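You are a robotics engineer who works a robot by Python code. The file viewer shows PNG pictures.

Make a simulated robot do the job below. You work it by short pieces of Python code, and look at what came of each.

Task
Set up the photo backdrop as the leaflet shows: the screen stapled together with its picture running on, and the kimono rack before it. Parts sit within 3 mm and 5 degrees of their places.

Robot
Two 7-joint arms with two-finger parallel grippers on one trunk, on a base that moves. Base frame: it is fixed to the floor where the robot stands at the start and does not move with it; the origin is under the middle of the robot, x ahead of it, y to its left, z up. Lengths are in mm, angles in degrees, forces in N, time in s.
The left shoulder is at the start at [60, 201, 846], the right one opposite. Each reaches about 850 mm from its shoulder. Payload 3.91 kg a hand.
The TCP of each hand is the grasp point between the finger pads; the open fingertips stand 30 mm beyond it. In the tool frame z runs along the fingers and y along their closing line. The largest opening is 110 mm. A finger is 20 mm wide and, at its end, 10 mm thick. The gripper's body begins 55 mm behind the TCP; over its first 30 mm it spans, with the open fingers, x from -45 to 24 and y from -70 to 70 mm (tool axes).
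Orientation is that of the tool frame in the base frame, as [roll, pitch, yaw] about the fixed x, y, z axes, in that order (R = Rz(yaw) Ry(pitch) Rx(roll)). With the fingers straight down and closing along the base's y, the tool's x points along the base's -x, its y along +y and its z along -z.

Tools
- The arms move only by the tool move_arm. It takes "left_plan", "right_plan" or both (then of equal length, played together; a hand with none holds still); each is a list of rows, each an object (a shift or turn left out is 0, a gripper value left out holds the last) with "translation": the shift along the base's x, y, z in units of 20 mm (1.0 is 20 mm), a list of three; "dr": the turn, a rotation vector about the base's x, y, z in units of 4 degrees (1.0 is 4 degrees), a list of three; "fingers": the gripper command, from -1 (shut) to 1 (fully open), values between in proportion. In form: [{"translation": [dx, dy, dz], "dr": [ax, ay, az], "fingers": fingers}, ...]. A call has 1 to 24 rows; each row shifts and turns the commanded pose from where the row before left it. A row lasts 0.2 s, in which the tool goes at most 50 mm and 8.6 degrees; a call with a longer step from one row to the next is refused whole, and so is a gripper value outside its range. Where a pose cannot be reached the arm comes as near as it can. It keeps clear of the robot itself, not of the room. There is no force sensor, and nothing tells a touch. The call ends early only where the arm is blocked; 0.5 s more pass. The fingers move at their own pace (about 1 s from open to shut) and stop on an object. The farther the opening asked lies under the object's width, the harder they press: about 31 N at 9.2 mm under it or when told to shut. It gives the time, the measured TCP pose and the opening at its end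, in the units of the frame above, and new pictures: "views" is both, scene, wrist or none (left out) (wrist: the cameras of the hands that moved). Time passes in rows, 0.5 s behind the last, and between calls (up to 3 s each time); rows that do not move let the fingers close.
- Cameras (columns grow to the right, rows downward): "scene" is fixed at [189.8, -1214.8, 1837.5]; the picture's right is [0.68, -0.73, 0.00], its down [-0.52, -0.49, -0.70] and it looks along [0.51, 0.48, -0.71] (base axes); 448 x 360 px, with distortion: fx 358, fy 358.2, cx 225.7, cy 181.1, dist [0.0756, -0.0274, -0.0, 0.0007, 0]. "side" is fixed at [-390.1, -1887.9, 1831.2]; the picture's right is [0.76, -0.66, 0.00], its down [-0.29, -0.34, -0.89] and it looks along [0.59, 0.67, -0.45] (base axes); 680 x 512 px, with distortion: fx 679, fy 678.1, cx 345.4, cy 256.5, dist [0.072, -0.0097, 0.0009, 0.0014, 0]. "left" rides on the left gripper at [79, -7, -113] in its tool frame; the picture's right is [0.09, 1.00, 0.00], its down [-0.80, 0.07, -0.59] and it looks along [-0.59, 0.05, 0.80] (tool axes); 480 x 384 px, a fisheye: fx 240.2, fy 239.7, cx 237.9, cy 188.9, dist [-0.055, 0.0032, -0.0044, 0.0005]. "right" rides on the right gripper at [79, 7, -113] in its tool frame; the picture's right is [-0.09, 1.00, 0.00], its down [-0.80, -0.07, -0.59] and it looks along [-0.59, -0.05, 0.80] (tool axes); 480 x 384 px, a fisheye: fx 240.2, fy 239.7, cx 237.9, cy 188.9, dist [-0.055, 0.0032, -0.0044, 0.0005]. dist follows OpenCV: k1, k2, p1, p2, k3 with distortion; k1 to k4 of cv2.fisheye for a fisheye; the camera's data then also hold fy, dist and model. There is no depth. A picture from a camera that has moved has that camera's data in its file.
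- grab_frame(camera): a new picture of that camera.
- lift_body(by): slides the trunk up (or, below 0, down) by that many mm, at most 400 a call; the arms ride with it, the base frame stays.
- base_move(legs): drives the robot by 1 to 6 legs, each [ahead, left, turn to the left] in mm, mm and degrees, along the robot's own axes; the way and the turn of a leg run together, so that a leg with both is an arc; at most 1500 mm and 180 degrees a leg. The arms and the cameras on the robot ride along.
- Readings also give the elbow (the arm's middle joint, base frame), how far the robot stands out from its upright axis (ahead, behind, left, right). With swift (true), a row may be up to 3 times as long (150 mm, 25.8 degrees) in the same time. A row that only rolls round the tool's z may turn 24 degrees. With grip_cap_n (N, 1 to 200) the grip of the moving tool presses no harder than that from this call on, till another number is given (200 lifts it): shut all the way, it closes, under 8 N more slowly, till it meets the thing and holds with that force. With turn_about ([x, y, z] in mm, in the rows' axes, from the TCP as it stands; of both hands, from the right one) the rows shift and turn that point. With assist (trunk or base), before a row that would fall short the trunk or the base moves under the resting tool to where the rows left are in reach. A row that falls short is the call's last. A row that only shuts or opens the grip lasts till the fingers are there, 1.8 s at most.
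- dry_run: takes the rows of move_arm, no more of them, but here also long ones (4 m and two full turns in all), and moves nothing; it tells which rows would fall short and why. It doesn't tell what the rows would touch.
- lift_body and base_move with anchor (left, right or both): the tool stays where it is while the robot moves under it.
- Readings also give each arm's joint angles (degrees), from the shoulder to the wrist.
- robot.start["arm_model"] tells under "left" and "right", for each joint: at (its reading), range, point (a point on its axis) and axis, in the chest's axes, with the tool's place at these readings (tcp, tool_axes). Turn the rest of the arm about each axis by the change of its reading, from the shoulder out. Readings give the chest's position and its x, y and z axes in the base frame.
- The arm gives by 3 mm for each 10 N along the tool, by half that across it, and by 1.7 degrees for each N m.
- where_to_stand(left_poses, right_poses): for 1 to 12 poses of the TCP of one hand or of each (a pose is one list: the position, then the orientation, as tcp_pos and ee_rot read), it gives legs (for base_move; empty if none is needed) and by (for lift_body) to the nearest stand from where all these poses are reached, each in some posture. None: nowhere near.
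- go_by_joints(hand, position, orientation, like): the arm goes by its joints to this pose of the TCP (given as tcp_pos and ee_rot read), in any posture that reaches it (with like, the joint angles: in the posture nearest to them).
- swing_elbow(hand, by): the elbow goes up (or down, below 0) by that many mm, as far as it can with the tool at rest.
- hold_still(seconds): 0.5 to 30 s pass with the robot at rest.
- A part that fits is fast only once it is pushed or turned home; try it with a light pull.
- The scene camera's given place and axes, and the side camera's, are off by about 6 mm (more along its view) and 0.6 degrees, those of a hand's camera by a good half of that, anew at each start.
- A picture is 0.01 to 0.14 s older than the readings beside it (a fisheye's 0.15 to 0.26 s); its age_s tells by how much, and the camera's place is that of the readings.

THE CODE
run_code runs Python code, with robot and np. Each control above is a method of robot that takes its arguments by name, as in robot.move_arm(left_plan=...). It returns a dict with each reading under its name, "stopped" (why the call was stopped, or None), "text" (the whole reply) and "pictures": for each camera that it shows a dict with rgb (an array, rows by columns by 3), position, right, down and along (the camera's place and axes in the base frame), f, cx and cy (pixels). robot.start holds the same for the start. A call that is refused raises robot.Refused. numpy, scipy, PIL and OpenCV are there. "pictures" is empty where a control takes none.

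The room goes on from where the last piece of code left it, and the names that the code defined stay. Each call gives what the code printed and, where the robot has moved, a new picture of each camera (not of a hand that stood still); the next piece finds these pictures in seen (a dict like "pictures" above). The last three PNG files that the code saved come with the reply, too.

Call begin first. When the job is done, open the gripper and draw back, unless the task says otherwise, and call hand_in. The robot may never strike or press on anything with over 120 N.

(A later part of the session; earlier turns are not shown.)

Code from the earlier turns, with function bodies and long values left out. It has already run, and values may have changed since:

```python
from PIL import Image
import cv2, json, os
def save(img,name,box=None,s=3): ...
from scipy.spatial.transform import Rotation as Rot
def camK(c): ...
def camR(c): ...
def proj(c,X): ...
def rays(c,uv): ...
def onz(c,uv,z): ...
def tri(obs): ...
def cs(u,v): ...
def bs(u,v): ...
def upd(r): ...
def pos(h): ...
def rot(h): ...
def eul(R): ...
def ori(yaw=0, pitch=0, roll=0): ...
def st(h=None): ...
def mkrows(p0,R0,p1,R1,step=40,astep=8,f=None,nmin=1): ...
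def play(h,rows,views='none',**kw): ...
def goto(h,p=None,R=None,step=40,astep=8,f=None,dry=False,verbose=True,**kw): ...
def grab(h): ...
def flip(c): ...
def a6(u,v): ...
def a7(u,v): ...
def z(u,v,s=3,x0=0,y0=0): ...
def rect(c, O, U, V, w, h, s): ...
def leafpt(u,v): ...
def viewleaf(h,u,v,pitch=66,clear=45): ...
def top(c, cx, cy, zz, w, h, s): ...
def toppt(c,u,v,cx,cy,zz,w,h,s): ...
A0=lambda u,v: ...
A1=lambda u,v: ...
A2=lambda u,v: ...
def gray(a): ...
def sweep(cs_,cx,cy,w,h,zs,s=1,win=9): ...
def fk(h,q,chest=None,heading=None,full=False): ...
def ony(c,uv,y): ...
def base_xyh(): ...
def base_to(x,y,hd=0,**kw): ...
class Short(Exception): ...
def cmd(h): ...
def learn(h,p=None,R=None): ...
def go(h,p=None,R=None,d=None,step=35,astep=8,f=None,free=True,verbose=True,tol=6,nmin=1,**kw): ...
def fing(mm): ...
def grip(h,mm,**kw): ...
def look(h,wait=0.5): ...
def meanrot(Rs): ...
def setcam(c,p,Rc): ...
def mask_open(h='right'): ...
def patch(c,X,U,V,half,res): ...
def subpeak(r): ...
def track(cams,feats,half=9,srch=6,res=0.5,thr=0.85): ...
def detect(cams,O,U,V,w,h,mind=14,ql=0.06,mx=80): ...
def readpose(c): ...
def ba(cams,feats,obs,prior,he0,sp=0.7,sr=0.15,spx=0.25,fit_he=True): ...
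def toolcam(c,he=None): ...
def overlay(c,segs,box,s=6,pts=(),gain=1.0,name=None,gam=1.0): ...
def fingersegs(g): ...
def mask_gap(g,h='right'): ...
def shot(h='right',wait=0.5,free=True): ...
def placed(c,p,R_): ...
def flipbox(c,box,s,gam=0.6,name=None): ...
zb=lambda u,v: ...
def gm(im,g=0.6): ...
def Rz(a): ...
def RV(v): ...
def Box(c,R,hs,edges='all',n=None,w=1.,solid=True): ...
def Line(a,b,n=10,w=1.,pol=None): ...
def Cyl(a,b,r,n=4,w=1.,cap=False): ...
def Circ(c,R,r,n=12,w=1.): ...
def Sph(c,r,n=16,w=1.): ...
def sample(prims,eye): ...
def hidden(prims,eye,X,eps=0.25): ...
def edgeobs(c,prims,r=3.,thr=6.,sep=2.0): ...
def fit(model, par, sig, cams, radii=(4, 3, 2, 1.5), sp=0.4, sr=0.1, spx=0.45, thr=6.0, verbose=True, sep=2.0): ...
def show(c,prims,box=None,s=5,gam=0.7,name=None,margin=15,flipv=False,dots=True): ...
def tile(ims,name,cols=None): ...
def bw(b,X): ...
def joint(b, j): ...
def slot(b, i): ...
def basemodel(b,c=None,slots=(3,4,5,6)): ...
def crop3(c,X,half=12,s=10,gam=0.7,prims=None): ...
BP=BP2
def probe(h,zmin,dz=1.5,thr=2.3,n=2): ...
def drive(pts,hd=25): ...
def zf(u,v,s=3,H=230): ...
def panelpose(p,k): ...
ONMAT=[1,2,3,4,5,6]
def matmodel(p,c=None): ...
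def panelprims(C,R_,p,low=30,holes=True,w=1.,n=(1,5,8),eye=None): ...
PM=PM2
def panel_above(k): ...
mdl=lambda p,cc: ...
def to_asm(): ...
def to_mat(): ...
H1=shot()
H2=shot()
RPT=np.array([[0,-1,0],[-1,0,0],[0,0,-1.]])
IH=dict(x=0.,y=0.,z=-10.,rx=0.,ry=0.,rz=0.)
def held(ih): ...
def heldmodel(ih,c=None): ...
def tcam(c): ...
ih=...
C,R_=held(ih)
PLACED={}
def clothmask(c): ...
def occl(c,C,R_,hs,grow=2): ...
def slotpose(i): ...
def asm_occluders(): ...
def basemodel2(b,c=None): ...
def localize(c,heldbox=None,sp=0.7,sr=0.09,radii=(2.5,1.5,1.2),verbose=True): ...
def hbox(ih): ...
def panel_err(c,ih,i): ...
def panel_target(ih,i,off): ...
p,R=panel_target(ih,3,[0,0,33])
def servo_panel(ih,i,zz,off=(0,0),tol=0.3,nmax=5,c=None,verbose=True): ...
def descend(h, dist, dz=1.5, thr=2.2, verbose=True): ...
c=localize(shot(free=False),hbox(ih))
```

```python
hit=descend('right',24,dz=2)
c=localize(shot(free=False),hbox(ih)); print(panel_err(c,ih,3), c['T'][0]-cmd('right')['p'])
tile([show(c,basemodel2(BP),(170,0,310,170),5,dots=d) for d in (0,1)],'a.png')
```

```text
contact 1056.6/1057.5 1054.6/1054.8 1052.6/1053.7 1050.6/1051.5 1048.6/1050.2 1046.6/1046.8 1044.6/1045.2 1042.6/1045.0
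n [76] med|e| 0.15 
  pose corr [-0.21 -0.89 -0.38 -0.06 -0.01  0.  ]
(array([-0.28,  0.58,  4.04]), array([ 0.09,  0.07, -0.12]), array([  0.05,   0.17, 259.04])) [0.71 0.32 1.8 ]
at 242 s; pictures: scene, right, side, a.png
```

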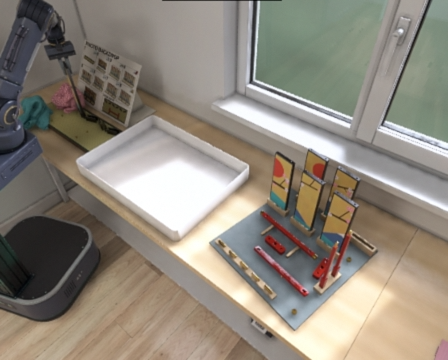

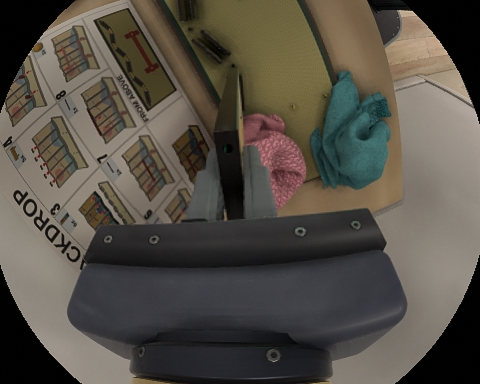

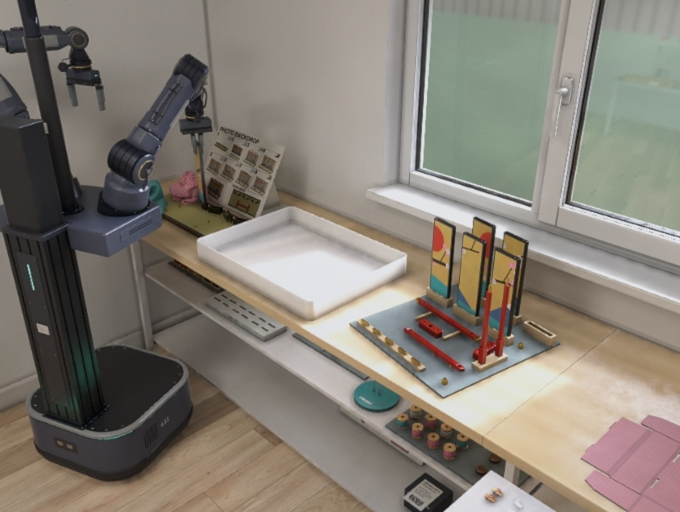

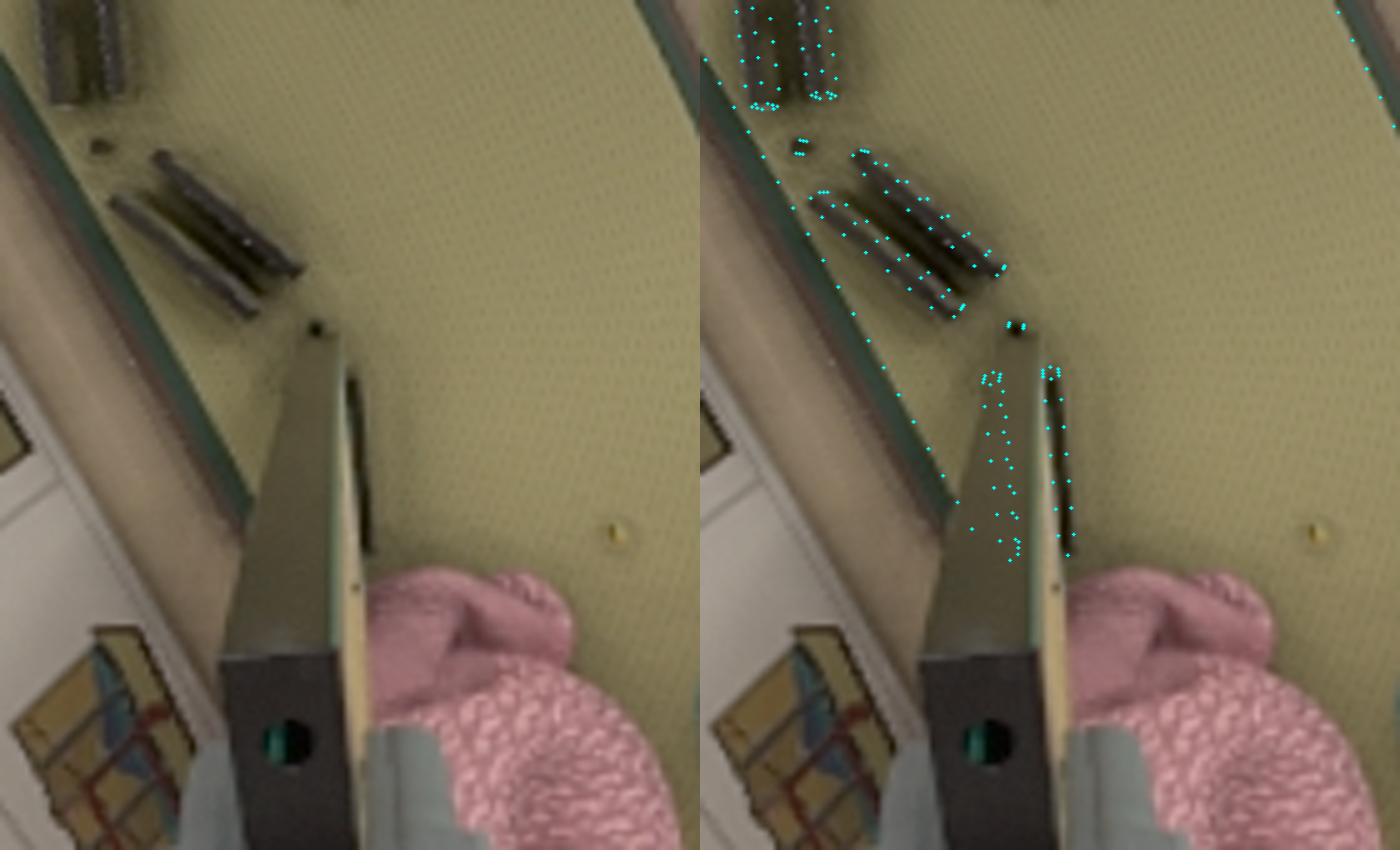

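```python
def steps(h,dzs):
    out=[]
    for dz in dzs:
        go(h,d=[0,0,dz],free=False,verbose=False); out.append('%.1f/%.1f'%(cmd(h)['p'][2],pos(h)[2]))
    print(' '.join(out))
steps('right',[-1,-1,-1]); c1=shot(free=False)
steps('right',[2,2,1.5,1.5,1.5]); c2=shot(free=False)
print(panel_err(localize(c2,hbox(ih)),ih,3))
tile([overlay(cc,[],(200,55,265,165),7,gam=0.7) for cc in (c,c1,c2)],'a.png')
```

```text
1041.6/1044.9 1040.6/1044.9 1039.6/1044.8
1041.6/1045.0 1043.6/1044.1 1045.1/1045.6 1046.6/1046.2 1048.1/1048.8
n [75] med|e| 0.12 
  pose corr [-0.04 -0.4  -0.19 -0.03 -0.01 -0.01]
(array([-0.37,  0.43,  7.97]), array([ 0.24,  0.13, -0.07]), array([  0.22,  -0.66, 262.97]))
at 247 s; pictures: scene, right, side, a.png
```

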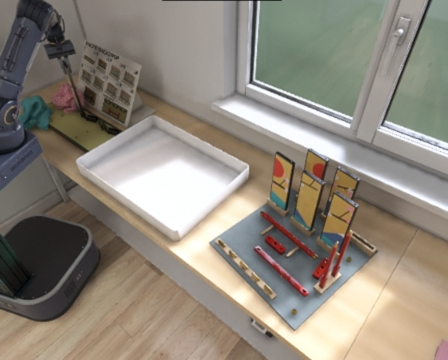

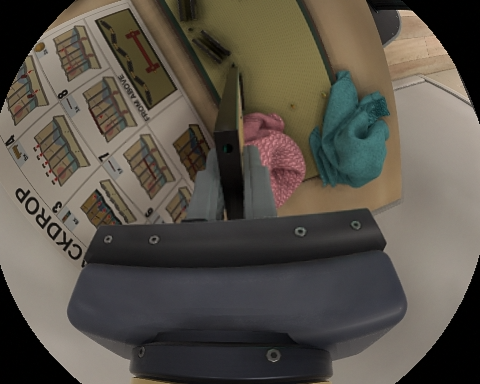

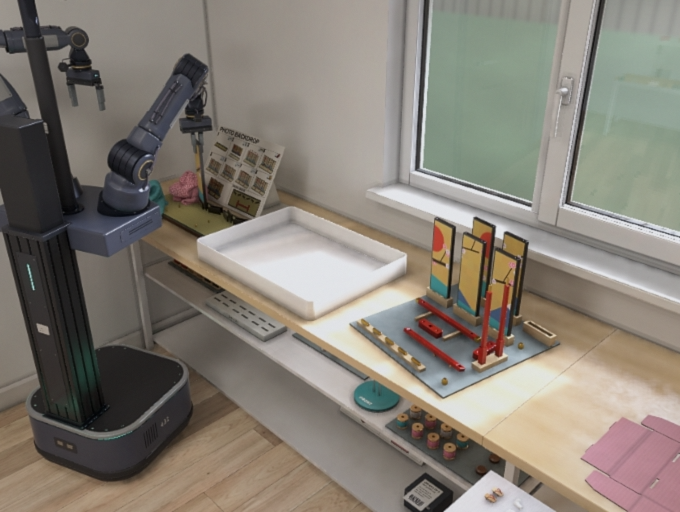

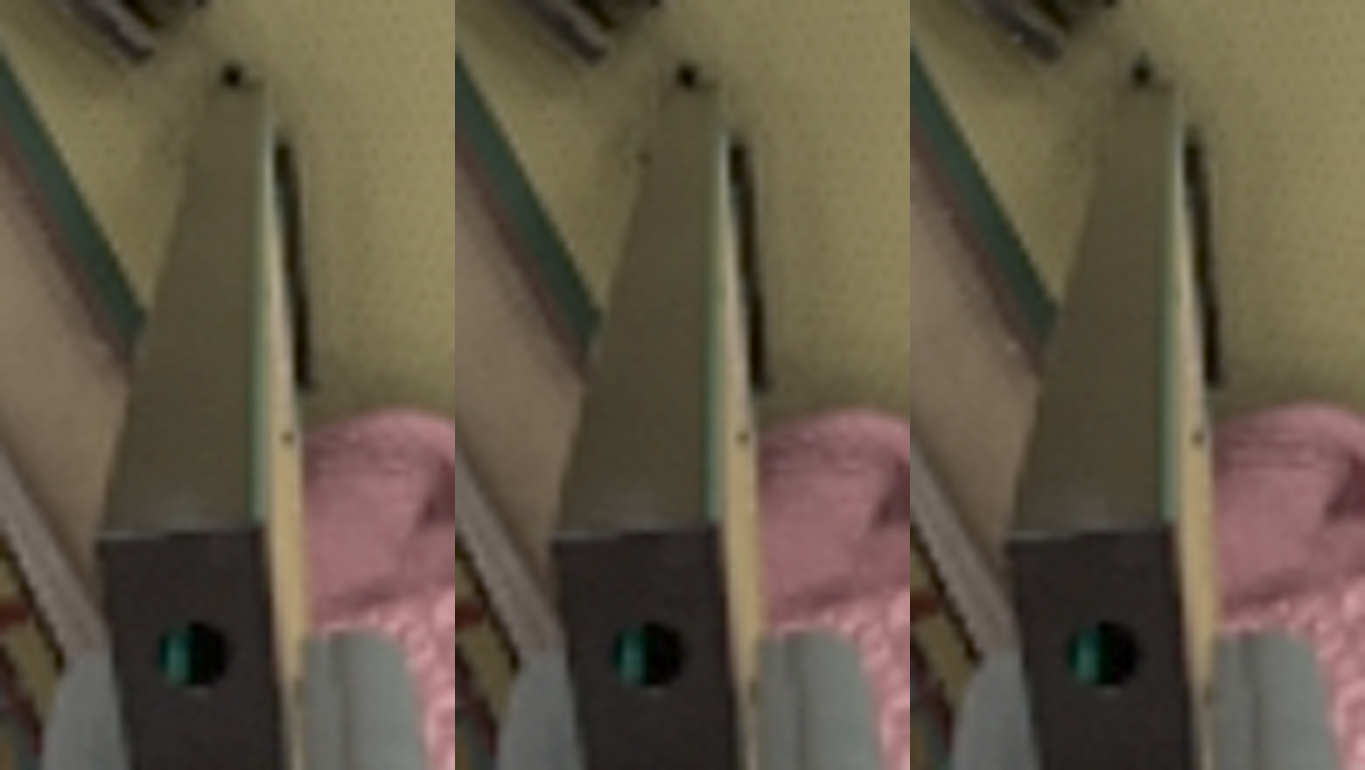

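```python
PM['h']=259.5
Cs,Rs=slotpose(3)
go('right',d=Rs@[0.1,-0.2,-2.5],free=False); steps('right',[-1.5])
print(grip('right',34)); c1=shot(free=False)
go('right',d=[0,0,65],step=15); PLACED[3]=True
AS={}
def asmmodel(p,c=None):
    pr=basemodel(BP)
    for k in PLACED: pr+=panelprims(*panelpose(p,k),dict(PM,**p),low=30)
    return pr
def check_panels(cams,ks=None):
    for k in PLACED:
        if f'x{k}' not in AS:
            C,a=slot(BP,k); AS.update({f'x{k}':C[0],f'y{k}':C[1],f'z{k}':C[2]+PM['h'],f'a{k}':a,f'r{k}':0.,f'p{k}':0.})
    sig={}
    for k in ks or PLACED: sig.update({f'x{k}':3,f'y{k}':2,f'z{k}':1,f'a{k}':1,f'r{k}':.2,f'p{k}':.6})
    cs_=[dict(c,mask=c['mask']*clothmask(c)) for c in cams]
    p,cc,dx=fit(asmmodel,AS,sig,cs_,radii=(4,2.5,1.5,1.5),verbose=False); AS.update(p)
    for k in ks or PLACED:
        C,R_=panelpose(AS,k); Cs,Rs=slotpose(k); print('P%d top'%k,Rs.T@(C-Cs),'rot',Rot.from_matrix(Rs.T@R_).as_rotvec(degrees=True))
    return cc
c2=shot(); go('right',Cs+[15,0,330],ori(10)); c3=shot()
cc=check_panels([c2,c3])
tile([show(cc[0],asmmodel(AS),(170,0,310,220),4),show(cc[1],asmmodel(AS),(130,0,370,220),4)],'a.png')
```

```text
right cmd [ 803.74  349.03 1045.57] err [ 0.26 -0.93  1.13] rerr [ 0.14  0.21 -0.16] gap 11.4 q4 87.2
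1044.1/1043.9
33.8
right cmd [ 803.74  349.03 1109.07] err [ 0.16 -2.73  1.53] rerr [ 0.02  0.14 -0.16] gap 33.8 q4 81.9
right cmd [ 819.26  350.31 1125.36] err [0.14 0.89 0.44] rerr [-0.1  -0.02 -0.2 ] gap 33.8 q4 76.6
P3 top [ -0.53   0.49 258.92] rot [0.07 0.   0.06]
at 254 s; pictures: scene, right, side, a.png
```

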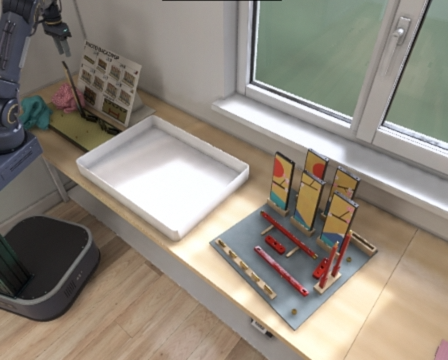

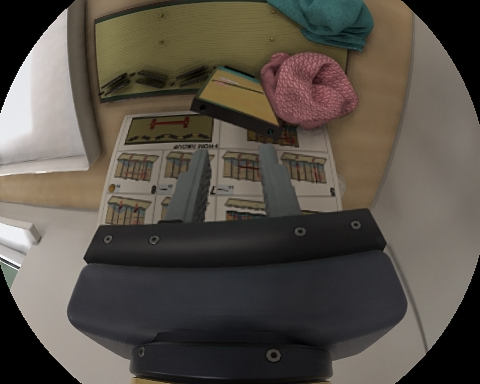

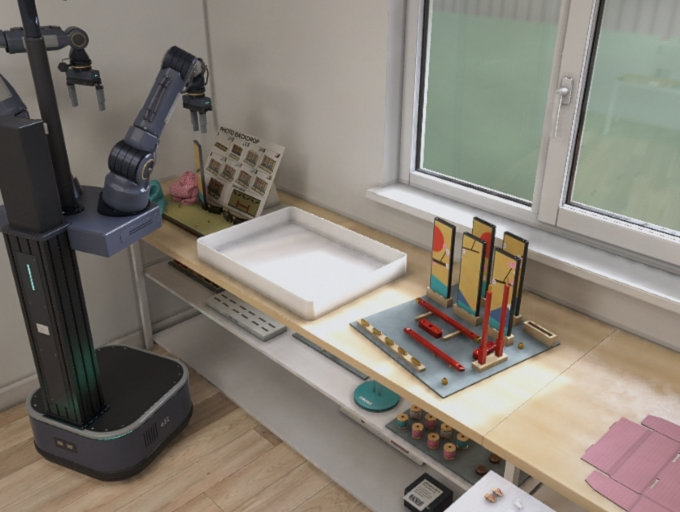

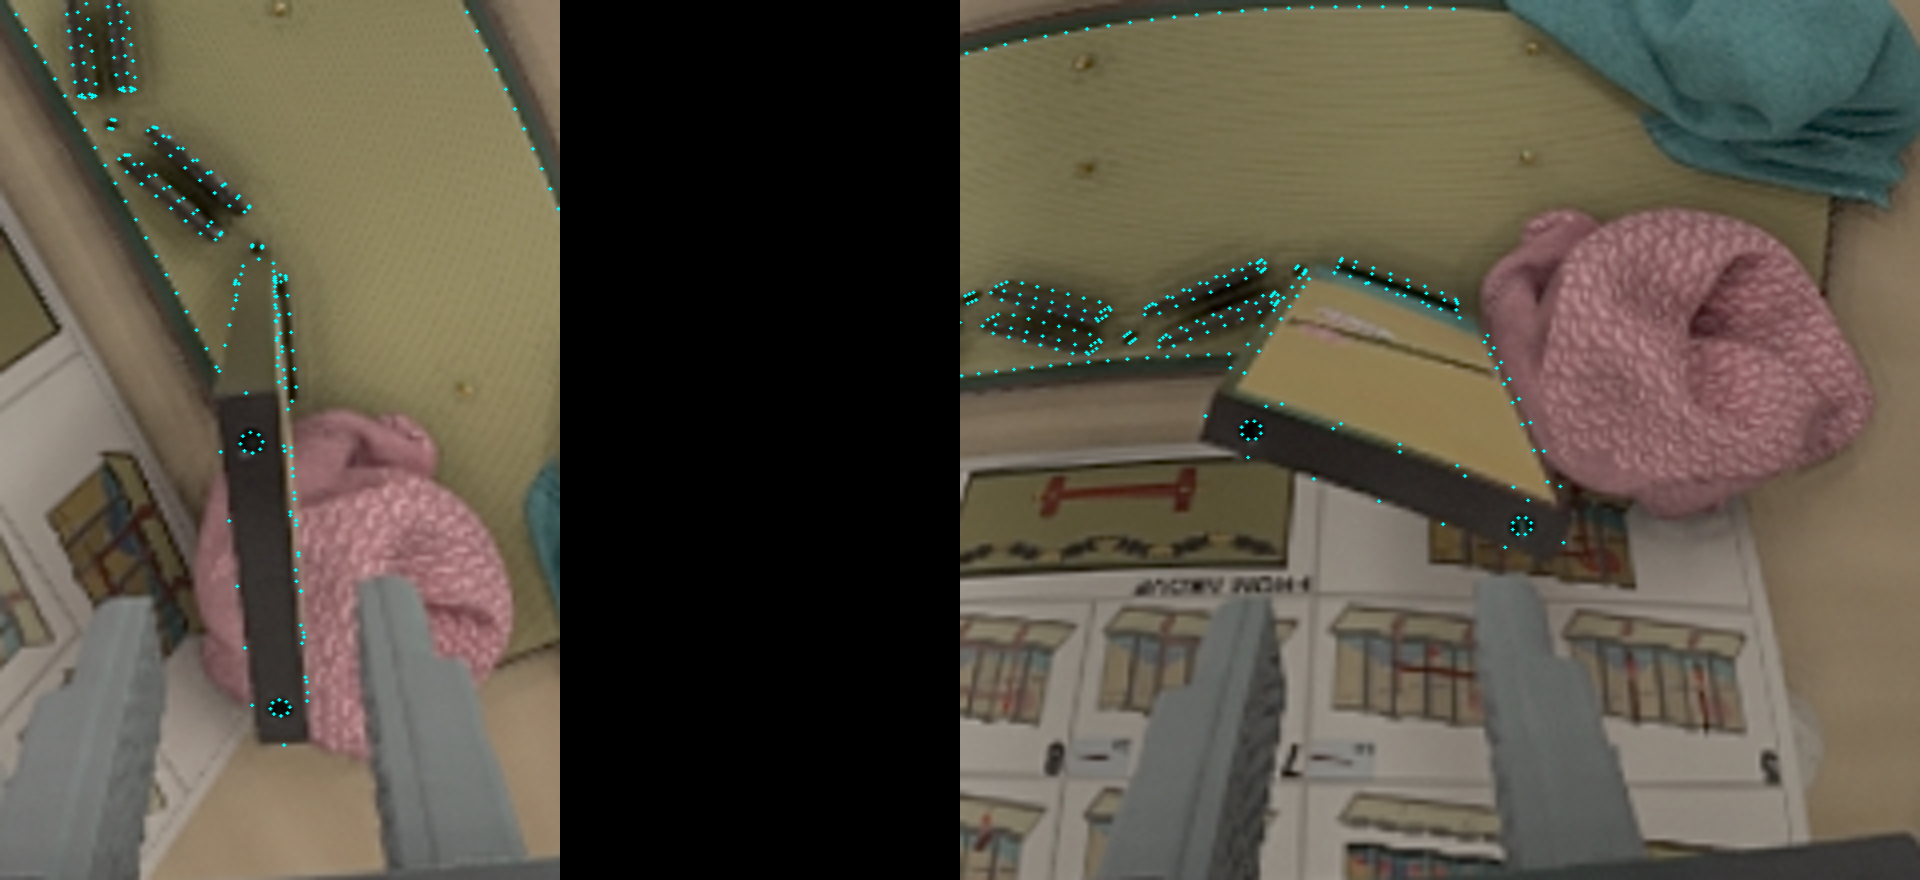

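```python
def tile(ims,name,cols=None):
    cols=cols or len(ims); rows=[]
    for k in range(0,len(ims),cols):
        rw=ims[k:k+cols]; h=max(i.shape[0] for i in rw); rows.append(np.hstack([np.pad(i,((0,h-i.shape[0]),(0,4),(0,0))) for i in rw]))
    w=max(r.shape[1] for r in rows); out=np.vstack([np.pad(r,((0,4),(0,w-r.shape[1]),(0,0))) for r in rows])
    s=min(1,1600/out.shape[1],1300/out.shape[0])
    if s<1: out=cv2.resize(out,None,fx=s,fy=s,interpolation=cv2.INTER_AREA)
    Image.fromarray(out).save(name)
def leave_asm(yaw=80):
    p=cmd('right')['p']; go('right',[p[0],p[1],max(p[2],1150)],verbose=False); go('right',[650,130,1240],ori(yaw),step=45,verbose=False); to_mat()
def pick_panel(k):
    grip('right',34,grip_cap_n=200)
    go('right',[900,-900,1200],ori(83.5),step=45,verbose=False)
    C,R,im=panel_above(k)
    go('right',C+[0,0,-10],R,step=15); g=grip('right',0); print('gap',g); assert 10.5<g<12.5
    go('right',d=[0,0,15],step=5,free=False); go('right',d=[0,0,45],step=10); ONMAT.remove(k)
    p=cmd('right')['p']
    if k in(1,5): go('right',d=[-35,4,0],step=15)
    p=cmd('right')['p']; go('right',[p[0],p[1],1322],step=30)
    go('right',[760,-900,1322],ori(90),step=35); go('right',[740,-880,1240]); return im
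def measure_held():
    go('right',[730,-80,1180],ori(90),verbose=False); a=shot()
    ih,_,_=fit(heldmodel,dict(IH,y=0.3,t=11.4,rx=0.05,rz=0.1),dict(x=1,y=.5,z=.6,rx=.3,ry=.5),[tcam(a)],radii=(3,2,1.5,1.5),thr=3,sep=1.5)
    C,R_=held(ih); print('top',C,'bottom',C+R_@[0,0,-PM['h']])
    return ih,show(tcam(a),heldmodel(ih),(200,55,265,165),7)
def servo_panel(ih,i,zz,off=(0,0),tol=0.3,nmax=5,c=None,rtol=0.33):
    Cs,Rs=slotpose(i)
    for it in range(nmax):
        if c is None: c=localize(shot(free=False),hbox(ih),verbose=False)
        eb,er,et=panel_err(c,ih,i); eb=eb-[off[0],off[1],zz]
        print('  bottom',eb,'rot',er)
        if (np.abs(eb[:2]).max()<tol and abs(eb[2])<1.5 and np.abs(er).max()<rtol) or it==nmax-1: return c
        dr=-er*0.6 if np.abs(er).max()>=rtol else np.zeros(3); dR=Rot.from_rotvec(Rs@dr,degrees=True)
        lever=c['T'][1].apply(held(ih)[0]+held(ih)[1]@[0,0,-PM['h']])
        d=-Rs@(eb*[.8,.8,1])-(dR.apply(lever)-lever)
        go('right',d=d,R=dR*cmd('right')['R'],free=False,verbose=False); c=None
def hover_panel(ih,i,side):
    p,R=panel_target(ih,i,[0,side*14,60]); go('right',[720,min(p[1]-30,260),1150],R,verbose=False)
    if side>0: go('right',[720,p[1],1150],verbose=False)
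    go('right',p,R,step=25)
    p,R=panel_target(ih,i,[0,side*8,32]); go('right',p,R,step=10)
    c=servo_panel(ih,i,30,off=(0,side*5),tol=0.8)
    return servo_panel(ih,i,28,c=c,rtol=0.6)
leave_asm(); im1=pick_panel(4); to_asm(); ih,im2=measure_held(); c=hover_panel(ih,4,-1)
tile([im1,im2,show(c,basemodel2(BP),(170,0,310,170),5)],'a.png')
```

```text
base [ 399.2 -800.5   24.7] chest [400.5, -799.6, 1134.8]
right cmd [ 952.26 -971.95 1200.  ] err [ 0.04 -0.55  0.3 ] rerr [0.14 0.39 0.02] gap 33.8 q4 80.5
right cmd [ 952.26 -971.95 1094.44] err [-0.16  0.65 -0.64] rerr [-0.23 -0.28  0.02] gap 33.8 q4 94.0
n [31] med|e| 0.31 x4=951.98(0.12) y4=-972.95(0.18) a4=-6.63(0.21)
seen-model [-0.28 -0.99  0.  ] tcp [-0.06  0.75 -0.32]
right cmd [ 952.12 -972.45 1036.44] err [-2.12  1.35 -1.24] rerr [0.31 0.07 0.18] gap 33.8 q4 98.2
gap 11.5
right cmd [ 951.77 -972.22 1051.23] err [ 0.73  0.82 -0.03] rerr [-0.04  0.09  0.05] gap 11.5 q4 96.8
right cmd [ 951.77 -972.22 1096.23] err [0.53 1.92 1.07] rerr [ 0.25 -0.04  0.15] gap 11.5 q4 93.3
right cmd [ 951.84 -971.95 1322.  ] err [ 0.56 -0.75  1.2 ] rerr [0.22 0.06 0.13] gap 11.5 q4 57.2
right cmd [ 760. -900. 1322.] err [-0.5  0.5  1.4] rerr [-0.1  0.3  0.1] gap 11.5 q4 90.8
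right cmd [ 740. -880. 1240.] err [0.7 0.2 0.8] rerr [-0.09  0.16 -0.01] gap 11.5 q4 108.7
base [282.4 267.4  24.1] chest [281.5, 271.0, 1135.4]
n [92] med|e| 0.22 x=0.00(0.24) y=0.39(0.09) z=-9.90(0.51) rx=0.02(0.04) ry=0.22(0.10)
top [ 0.    0.39 -9.9 ] bottom [  0.99   0.3  249.6 ]
right cmd [ 815.21  257.36 1104.96] err [-0.21 -0.56  1.14] rerr [ 0.21 -0.04  0.11] gap 11.5 q4 90.5
right cmd [ 812.81  262.85 1076.96] err [-0.01 -0.05  0.04] rerr [0.17 0.05 0.11] gap 11.5 q4 93.3
  bottom [ 0.47 -2.16  1.84] rot [ 0.17 -0.02  0.13]
  bottom [0.78 0.07 1.11] rot [ 0.15 -0.04  0.15]
  bottom [ 0.78 -4.93  3.11] rot [ 0.15 -0.04  0.15]
  bottom [-0.05 -0.66 -0.61] rot [ 0.17 -0.05  0.13]
  bottom [-0.03 -0.77 -0.58] rot [ 0.16 -0.04  0.13]
  bottom [-0.33 -0.19  0.11] rot [ 0.21 -0.07  0.15]
  bottom [-0.4  -0.28  0.04] rot [ 0.21 -0.06  0.15]
at 300 s; pictures: scene, right, left, side, a.png
```

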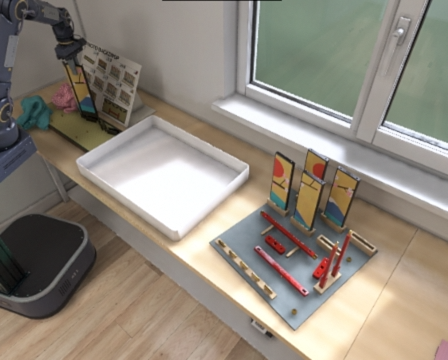

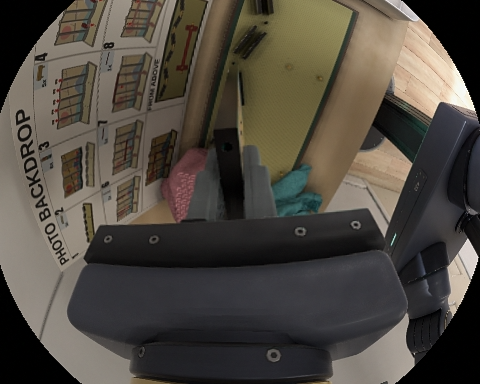

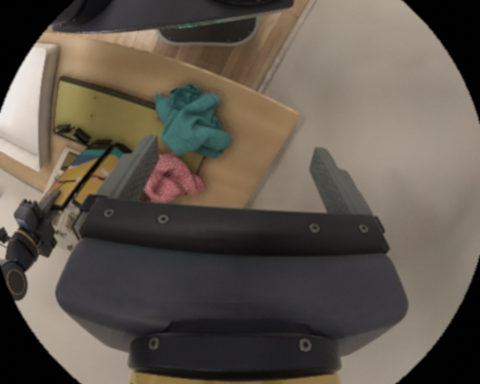

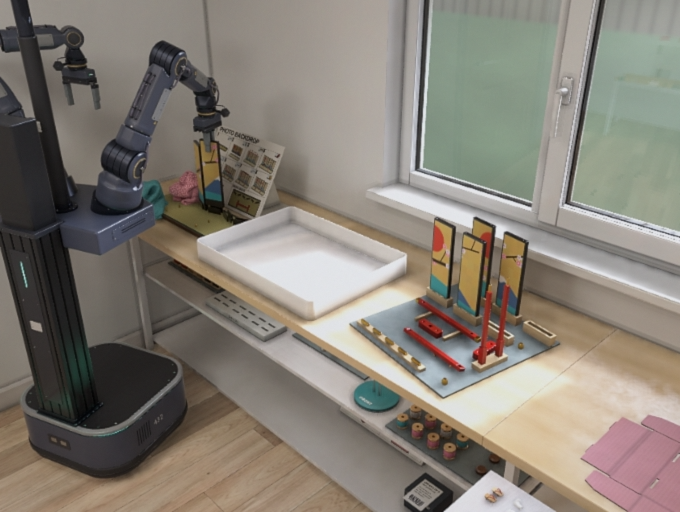

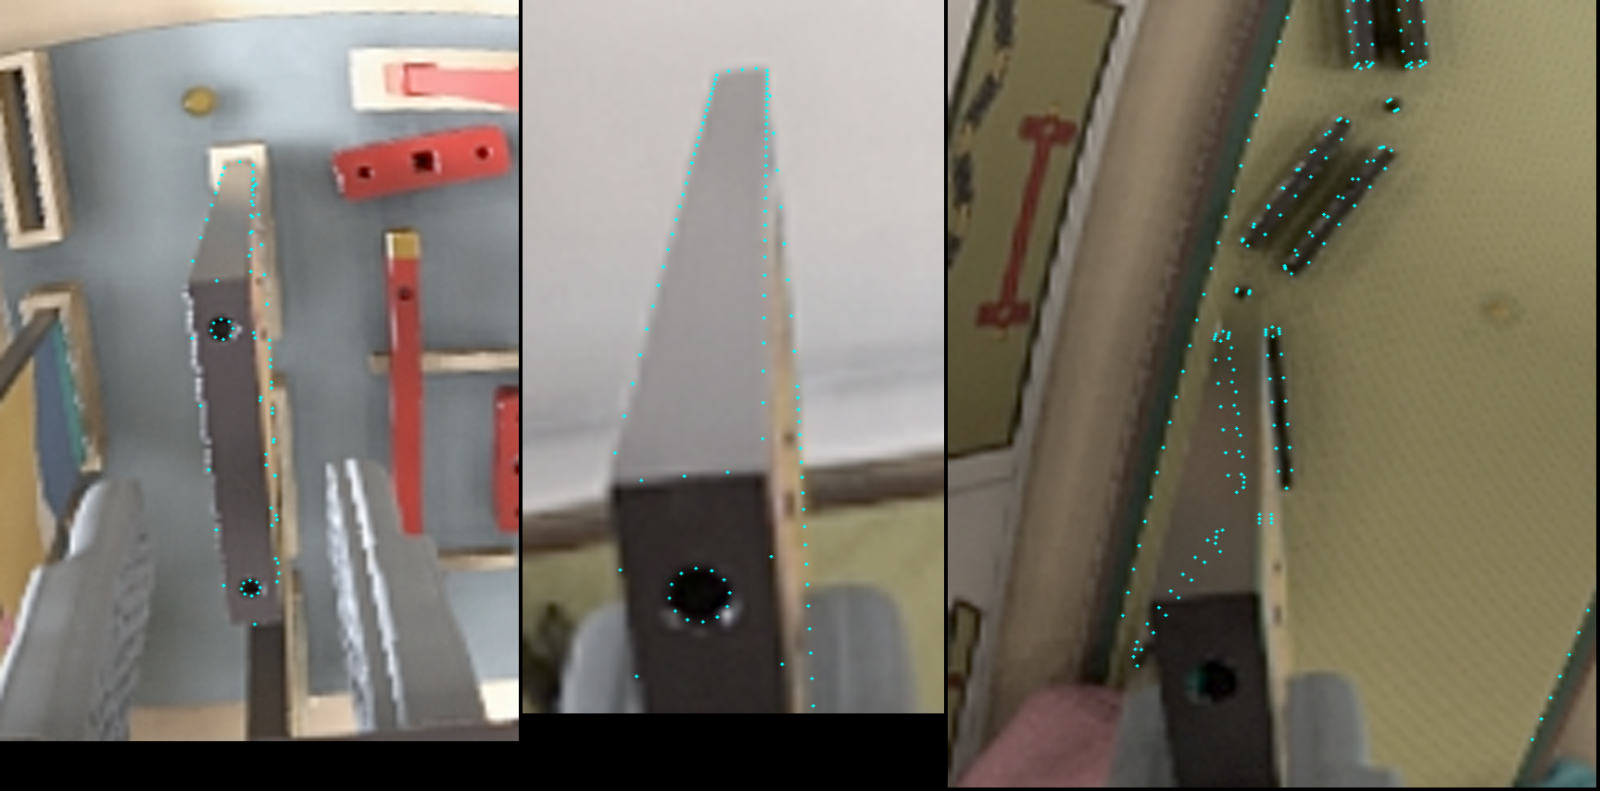

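```python
def seat_panel(ih,i):
    hit=descend('right',10,dz=1.25)
    if not hit: hit=descend('right',24,dz=2)
    c=localize(shot(free=False),hbox(ih),verbose=False); eb,er,et=panel_err(c,ih,i); print('bottom',eb,'rot',er,'top',et)
    return (hit and eb[2]<1.6),c
def release_panel(i,c):
    e=c['T'][0][2]-cmd('right')['p'][2]; go('right',d=[0,0,max(0,e-0.7)],free=False,verbose=False)
    grip('right',34); go('right',d=[0,0,65],step=15); PLACED[i]=True
    Cs,Rs=slotpose(i); c2=shot(); go('right',Cs+[15,0,330],ori(10)); c3=shot()
    cc=check_panels([c2,c3],[k for k in PLACED if abs(k-i)<=1])
    tile([show(cc[0],asmmodel(AS),(170,0,310,220),4),show(cc[1],asmmodel(AS),(100,0,380,220),4)],'a.png')
ok,c=seat_panel(ih,4)
if ok: release_panel(4,c)
```

```text
free 1071.9/1072.3 1070.6/1070.8 1069.4/1069.5 1068.1/1068.3 1066.9/1066.4 1065.6/1066.5 1064.4/1065.4 1063.1/1065.2
contact 1061.1/1062.4 1059.1/1059.5 1057.1/1057.0 1055.1/1055.0 1053.1/1054.3 1051.1/1052.4 1049.1/1049.6 1047.1/1048.6 1045.1/1047.0 1043.1/1044.6 1041.1/1043.2 1039.1/1043.2
bottom [ 0.27  0.29 -1.25] rot [-0.    0.07  0.14] top [  0.57   0.31 258.25]
right cmd [ 809.41  268.95 1108.01] err [0.39 1.25 0.89] rerr [-0.12  0.15  0.09] gap 33.7 q4 90.4
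right cmd [ 824.27  269.99 1125.36] err [-0.77 -0.29 -0.86] rerr [-0.02  0.1  -0.2 ] gap 33.7 q4 85.5
P3 top [ -0.49   0.09 258.93] rot [ 0.04 -0.88  0.27]
P4 top [ -0.58   0.21 258.98] rot [ 0.   -0.09  0.09]
at 318 s; pictures: scene, right, side, a.png
```

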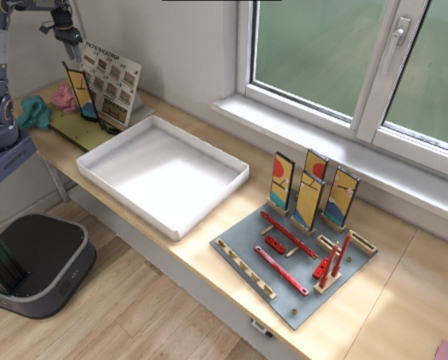

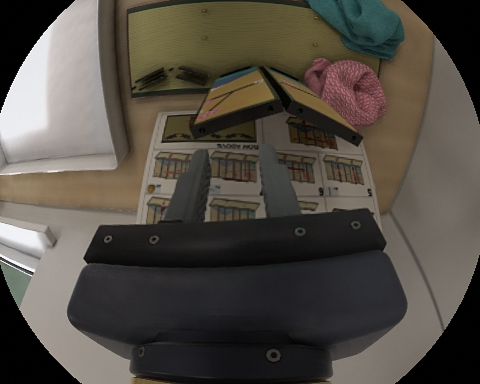

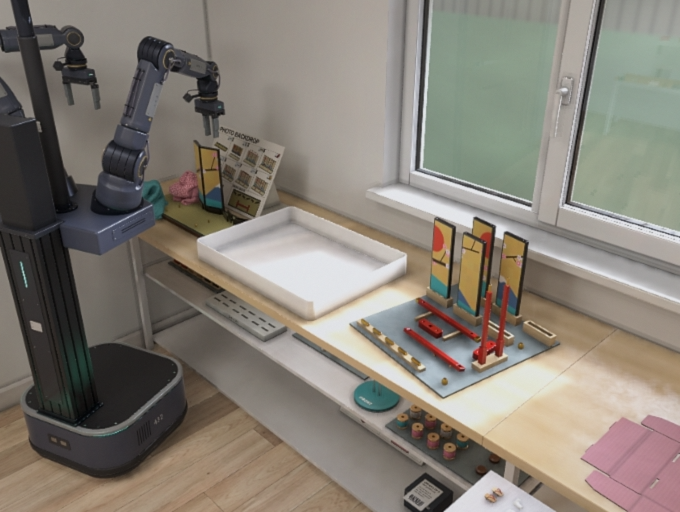

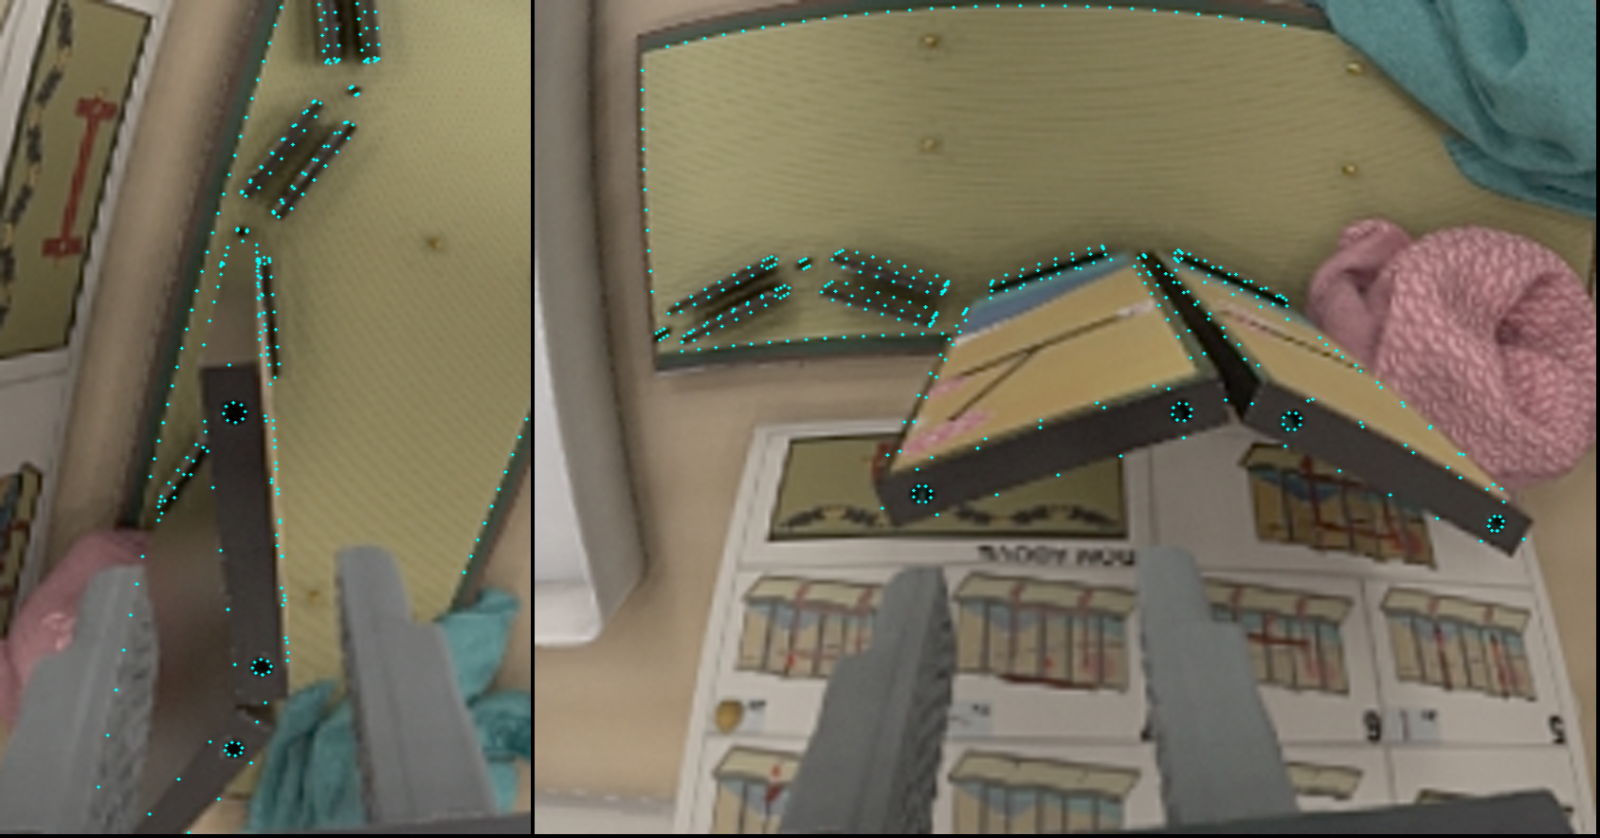

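```python
AS['p3']=0.
leave_asm(); im1=pick_panel(5); to_asm(); ih,im2=measure_held(); c=hover_panel(ih,5,-1)
tile([im1,im2,show(c,basemodel2(BP),(170,0,310,170),5)],'a.png')
```

```text
base [ 383.3 -801.6   23.8] chest [389.2, -801.3, 1133.5]
right cmd [1052.86 -923.36 1200.35] err [-0.96 -1.34  0.35] rerr [ 0.09 -0.11  0.22] gap 33.7 q4 48.5
right cmd [1052.86 -923.36 1094.84] err [-0.06  2.46 -0.74] rerr [-0.01 -0.1   0.22] gap 33.7 q4 63.7
n [27] med|e| 0.32 x5=1052.43(0.13) y5=-923.31(0.18) a5=-6.55(0.23)
seen-model [-0.43  0.05  0.  ] tcp [ 0.43  1.18 -0.48]
right cmd [1052.65 -923.33 1036.84] err [ 1.35  0.53 -3.34] rerr [-0.01 -0.1   0.13] gap 33.7 q4 68.1
gap 11.7
right cmd [1052.87 -923.24 1051.28] err [-0.37  1.34 -0.88] rerr [0.   0.02 0.11] gap 11.7 q4 67.4
right cmd [1052.87 -923.24 1096.28] err [ 0.03  0.14 -1.18] rerr [0.   0.02 0.11] gap 11.7 q4 63.6
right cmd [1017.88 -919.22 1096.11] err [-1.78  0.62 -1.11] rerr [-0.01 -0.09  0.09] gap 11.7 q4 74.2
right cmd [1017.65 -919.15 1322.  ] err [ 1.45 -0.75  1.  ] rerr [0.   0.02 0.08] gap 11.7 q4 27.7
right cmd [ 760. -900. 1322.] err [-2.   1.3  3.6] rerr [-0.2 -0.3 -0.2] gap 11.7 q4 89.3
right cmd [ 740. -880. 1240.] err [1.2 0.7 0.5] rerr [-0.18 -0.26 -0.17] gap 11.7 q4 107.4
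base [273.  269.2  24.9] chest [275.3, 269.5, 1135.5]
n [93] med|e| 0.26 x=0.34(0.24) y=0.33(0.09) z=-10.11(0.50) rx=-0.05(0.05) ry=0.12(0.10)
top [  0.34   0.33 -10.11] bottom [  0.9    0.58 249.39]
right cmd [ 810.74  176.5  1104.74] err [0.36 1.8  0.36] rerr [ 0.16 -0.09  0.16] gap 11.7 q4 95.5
right cmd [ 812.44  182.26 1076.74] err [ 0.16 -0.16 -1.44] rerr [ 0.16 -0.09  0.16] gap 11.7 q4 97.6
  bottom [ 0.14 -1.6   0.78] rot [0.19 0.03 0.09]
  bottom [ 0.23 -0.14  0.06] rot [ 0.18 -0.06  0.1 ]
  bottom [ 0.23 -5.14  2.06] rot [ 0.18 -0.06  0.1 ]
  bottom [-0.55 -1.06 -0.4 ] rot [0.16 0.03 0.11]
  bottom [ 0.95 -0.58 -0.05] rot [0.17 0.02 0.09]
  bottom [ 0.51 -0.4  -0.07] rot [0.17 0.02 0.1 ]
  bottom [-0.04  0.02 -0.16] rot [0.14 0.02 0.1 ]
at 366 s; pictures: scene, right, left, side, a.png
```

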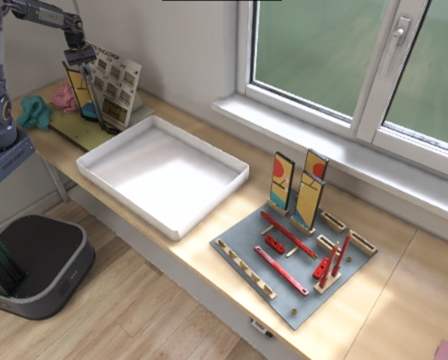

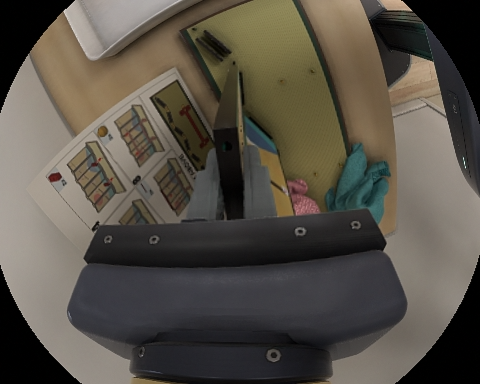

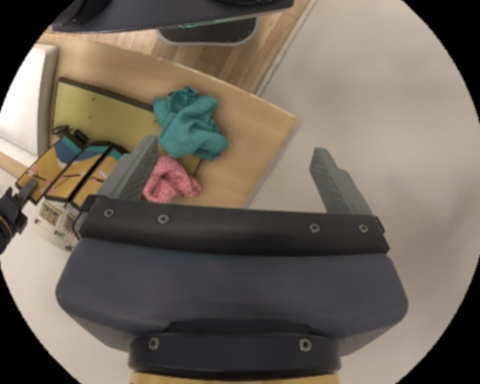

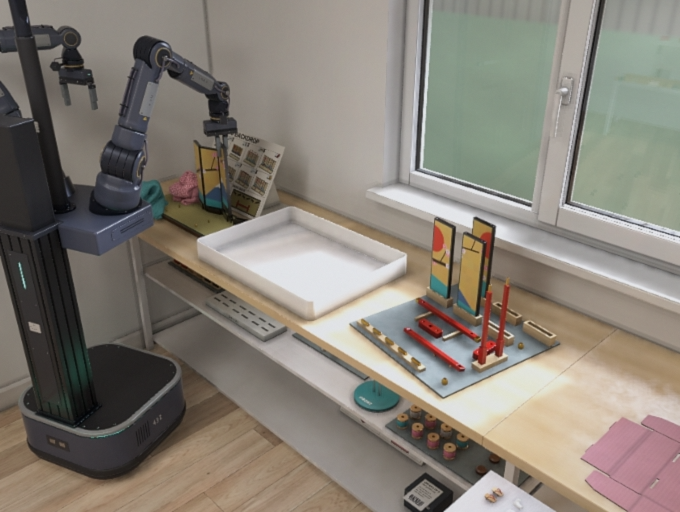

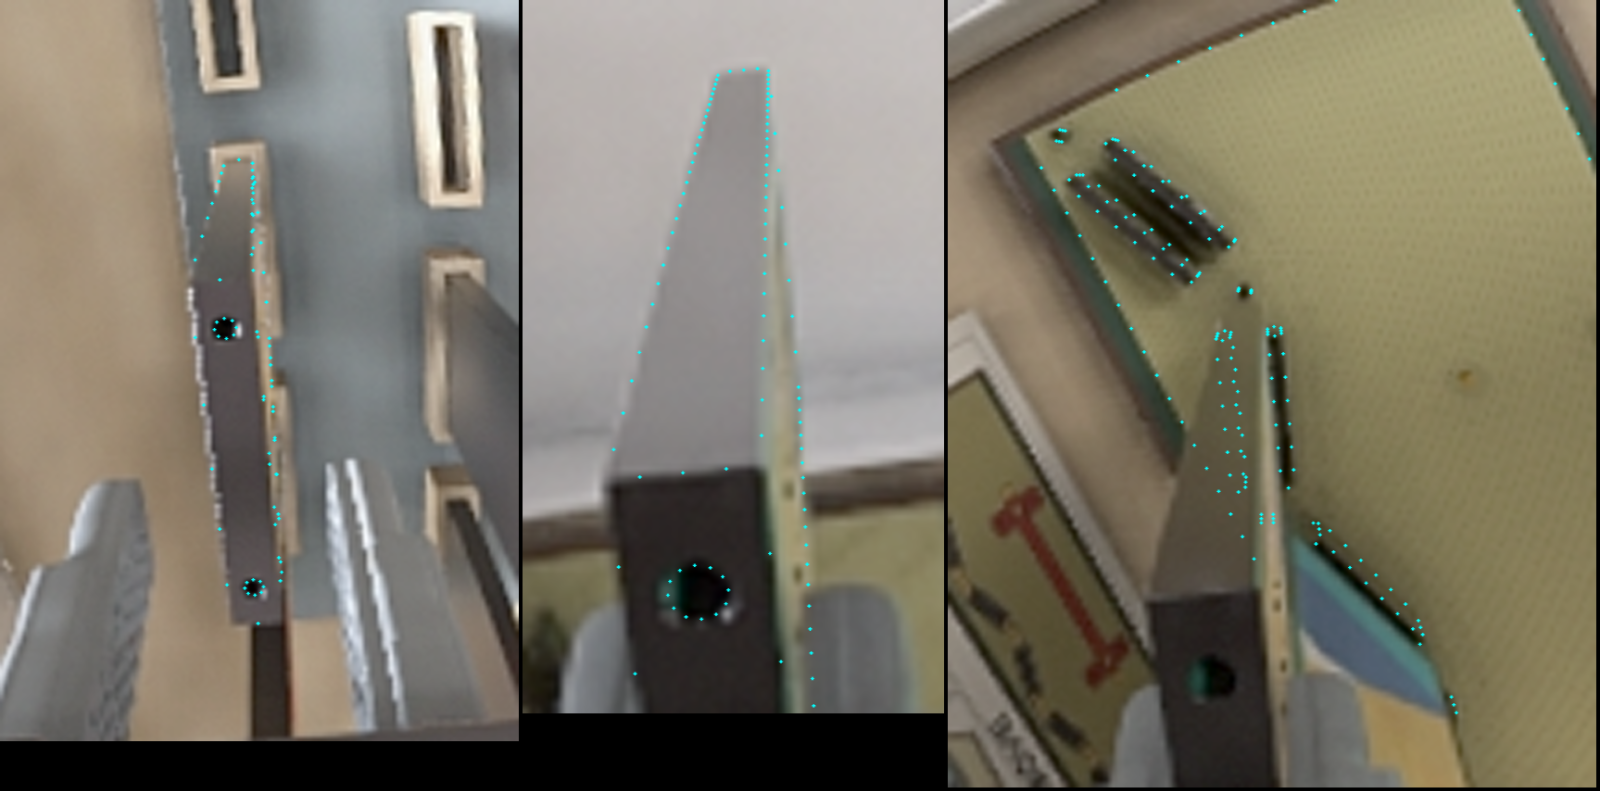

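```python
ok,c=seat_panel(ih,5)
if ok: release_panel(5,c)
```

```text
free 1072.9/1071.5 1071.7/1071.0 1070.4/1068.6 1069.2/1068.1 1067.9/1067.8 1066.7/1066.7 1065.4/1064.3 1064.2/1063.8
free 1062.2/1062.1 1060.2/1059.2 1058.2/1057.8 1056.2/1055.1 1054.2/1052.5 1052.2/1051.0 1050.2/1048.8 1048.2/1046.4 1046.2/1044.8 1044.2/1043.2 1042.2/1042.6 1040.2/1043.0
bottom [ 0.02  0.39 -1.73] rot [ 0.01 -0.12  0.11] top [ -0.54   0.36 257.77]
at 377 s; pictures: scene, right, side
```

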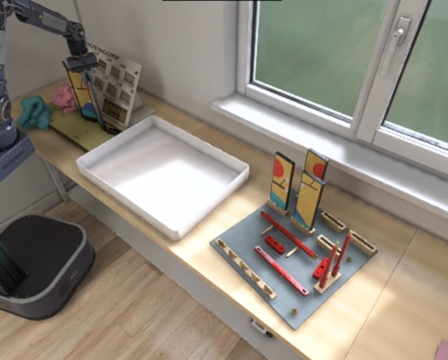

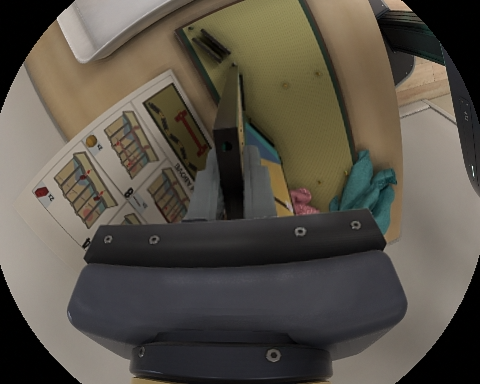

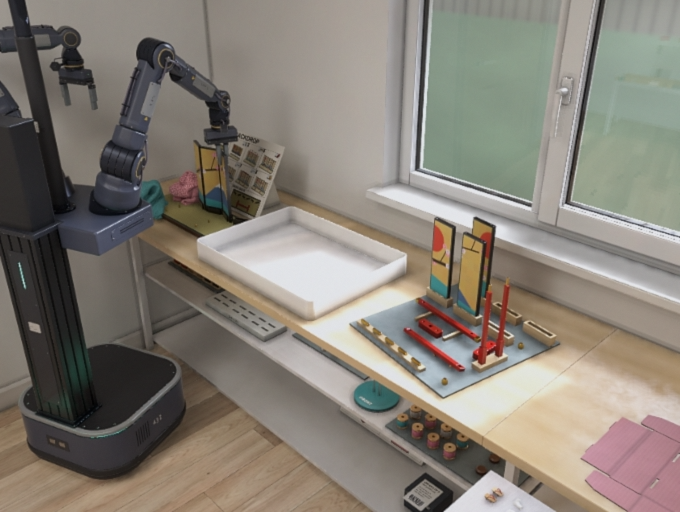

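```python
release_panel(5,c); os.replace('a.png','b.png')
PM['h']=258.6
def seat_panel(ih,i):
    hit=descend('right',10,dz=1.25)
    if not hit: hit=descend('right',28,dz=2)
    c=localize(shot(free=False),hbox(ih),verbose=False); eb,er,et=panel_err(c,ih,i); print('bottom',eb,'rot',er,'top',et)
    return (hit and eb[2]<1.6),c
leave_asm(); im1=pick_panel(6); to_asm(); ih,im2=measure_held(); c=hover_panel(ih,6,-1)
tile([im1,im2,show(c,basemodel2(BP),(170,0,310,170),5)],'a.png')
```

```text
right cmd [ 813.48  189.25 1107.31] err [ 1.22  1.75 -0.91] rerr [ 0.1  -0.17  0.03] gap 33.6 q4 94.1
right cmd [ 829.27  189.68 1125.36] err [-0.37  1.02  1.34] rerr [-0.02  0.1  -0.1 ] gap 33.6 q4 88.6
P4 top [ -0.12   0.74 258.56] rot [-0.01 -0.03  0.12]
P5 top [ -0.19   0.47 259.21] rot [ 0.04 -0.22 -0.  ]
base [ 385.5 -815.2   23.7] chest [384.7, -811.7, 1133.3]
right cmd [ 965.77 -853.16 1199.2 ] err [-1.07 -1.04  0.3 ] rerr [ 0.21  0.08 -0.16] gap 33.6 q4 70.1
right cmd [ 965.77 -853.16 1094.82] err [ 0.33 -1.04 -0.62] rerr [-0.12 -0.19 -0.16] gap 33.6 q4 82.5
n [27] med|e| 0.35 x6=964.86(0.14) y6=-852.91(0.20) a6=-6.57(0.24)
seen-model [-0.9   0.25  0.  ] tcp [ 0.57 -0.05 -0.03]
right cmd [ 965.32 -853.03 1036.82] err [-0.62  0.33  0.18] rerr [-0.22 -0.18 -0.19] gap 33.6 q4 86.9
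gap 11.6
right cmd [ 965.21 -852.98 1051.85] err [0.09 0.68 0.15] rerr [-0.17 -0.05 -0.16] gap 11.6 q4 85.9
right cmd [ 965.21 -852.98 1096.85] err [-0.01  1.08 -0.45] rerr [-0.17 -0.05 -0.16] gap 11.6 q4 82.2
right cmd [ 965.21 -852.82 1322.  ] err [1.19 0.32 1.1 ] rerr [-0.24  0.07 -0.04] gap 11.6 q4 42.1
right cmd [ 760. -900. 1322.] err [-1.1 -0.5  0.5] rerr [-0.1 -0.3 -0.4] gap 11.6 q4 88.6
right cmd [ 740. -880. 1240.] err [0.1 1.3 0.7] rerr [-0.09 -0.16 -0.35] gap 11.6 q4 106.1
base [267.3 268.8  25.3] chest [264.8, 267.5, 1133.8]
n [92] med|e| 0.19 x=1.45(0.23) y=0.55(0.09) z=-9.57(0.51) rx=0.07(0.05) ry=-0.27(0.09)
top [ 1.45  0.55 -9.57] bottom [  0.22   0.23 249.03]
right cmd [ 824.82   98.04 1104.38] err [-0.62 -1.14  1.32] rerr [ 0.08 -0.26  0.01] gap 11.6 q4 91.7
right cmd [ 822.41  103.54 1076.38] err [-0.11  0.66 -0.88] rerr [ 0.08 -0.26  0.01] gap 11.6 q4 94.8
  bottom [ 1.21 -1.62  1.4 ] rot [ 0.03 -0.28 -0.02]
  bottom [ 0.72 -0.94  0.2 ] rot [ 0.   -0.29  0.  ]
  bottom [ 0.59 -0.37  0.69] rot [ 0.03 -0.29 -0.03]
  bottom [ 0.59 -5.37  2.69] rot [ 0.03 -0.29 -0.03]
  bottom [ 0.17 -1.11  0.24] rot [ 0.02 -0.22 -0.01]
  bottom [0.46 0.39 0.  ] rot [ 0.   -0.25 -0.04]
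  bottom [-0.58  0.23  0.73] rot [-0.06 -0.23 -0.01]
  bottom [ 0.46 -0.35 -1.19] rot [-0.04 -0.27  0.01]
at 430 s; pictures: scene, right, left, side, b.png, a.png
```

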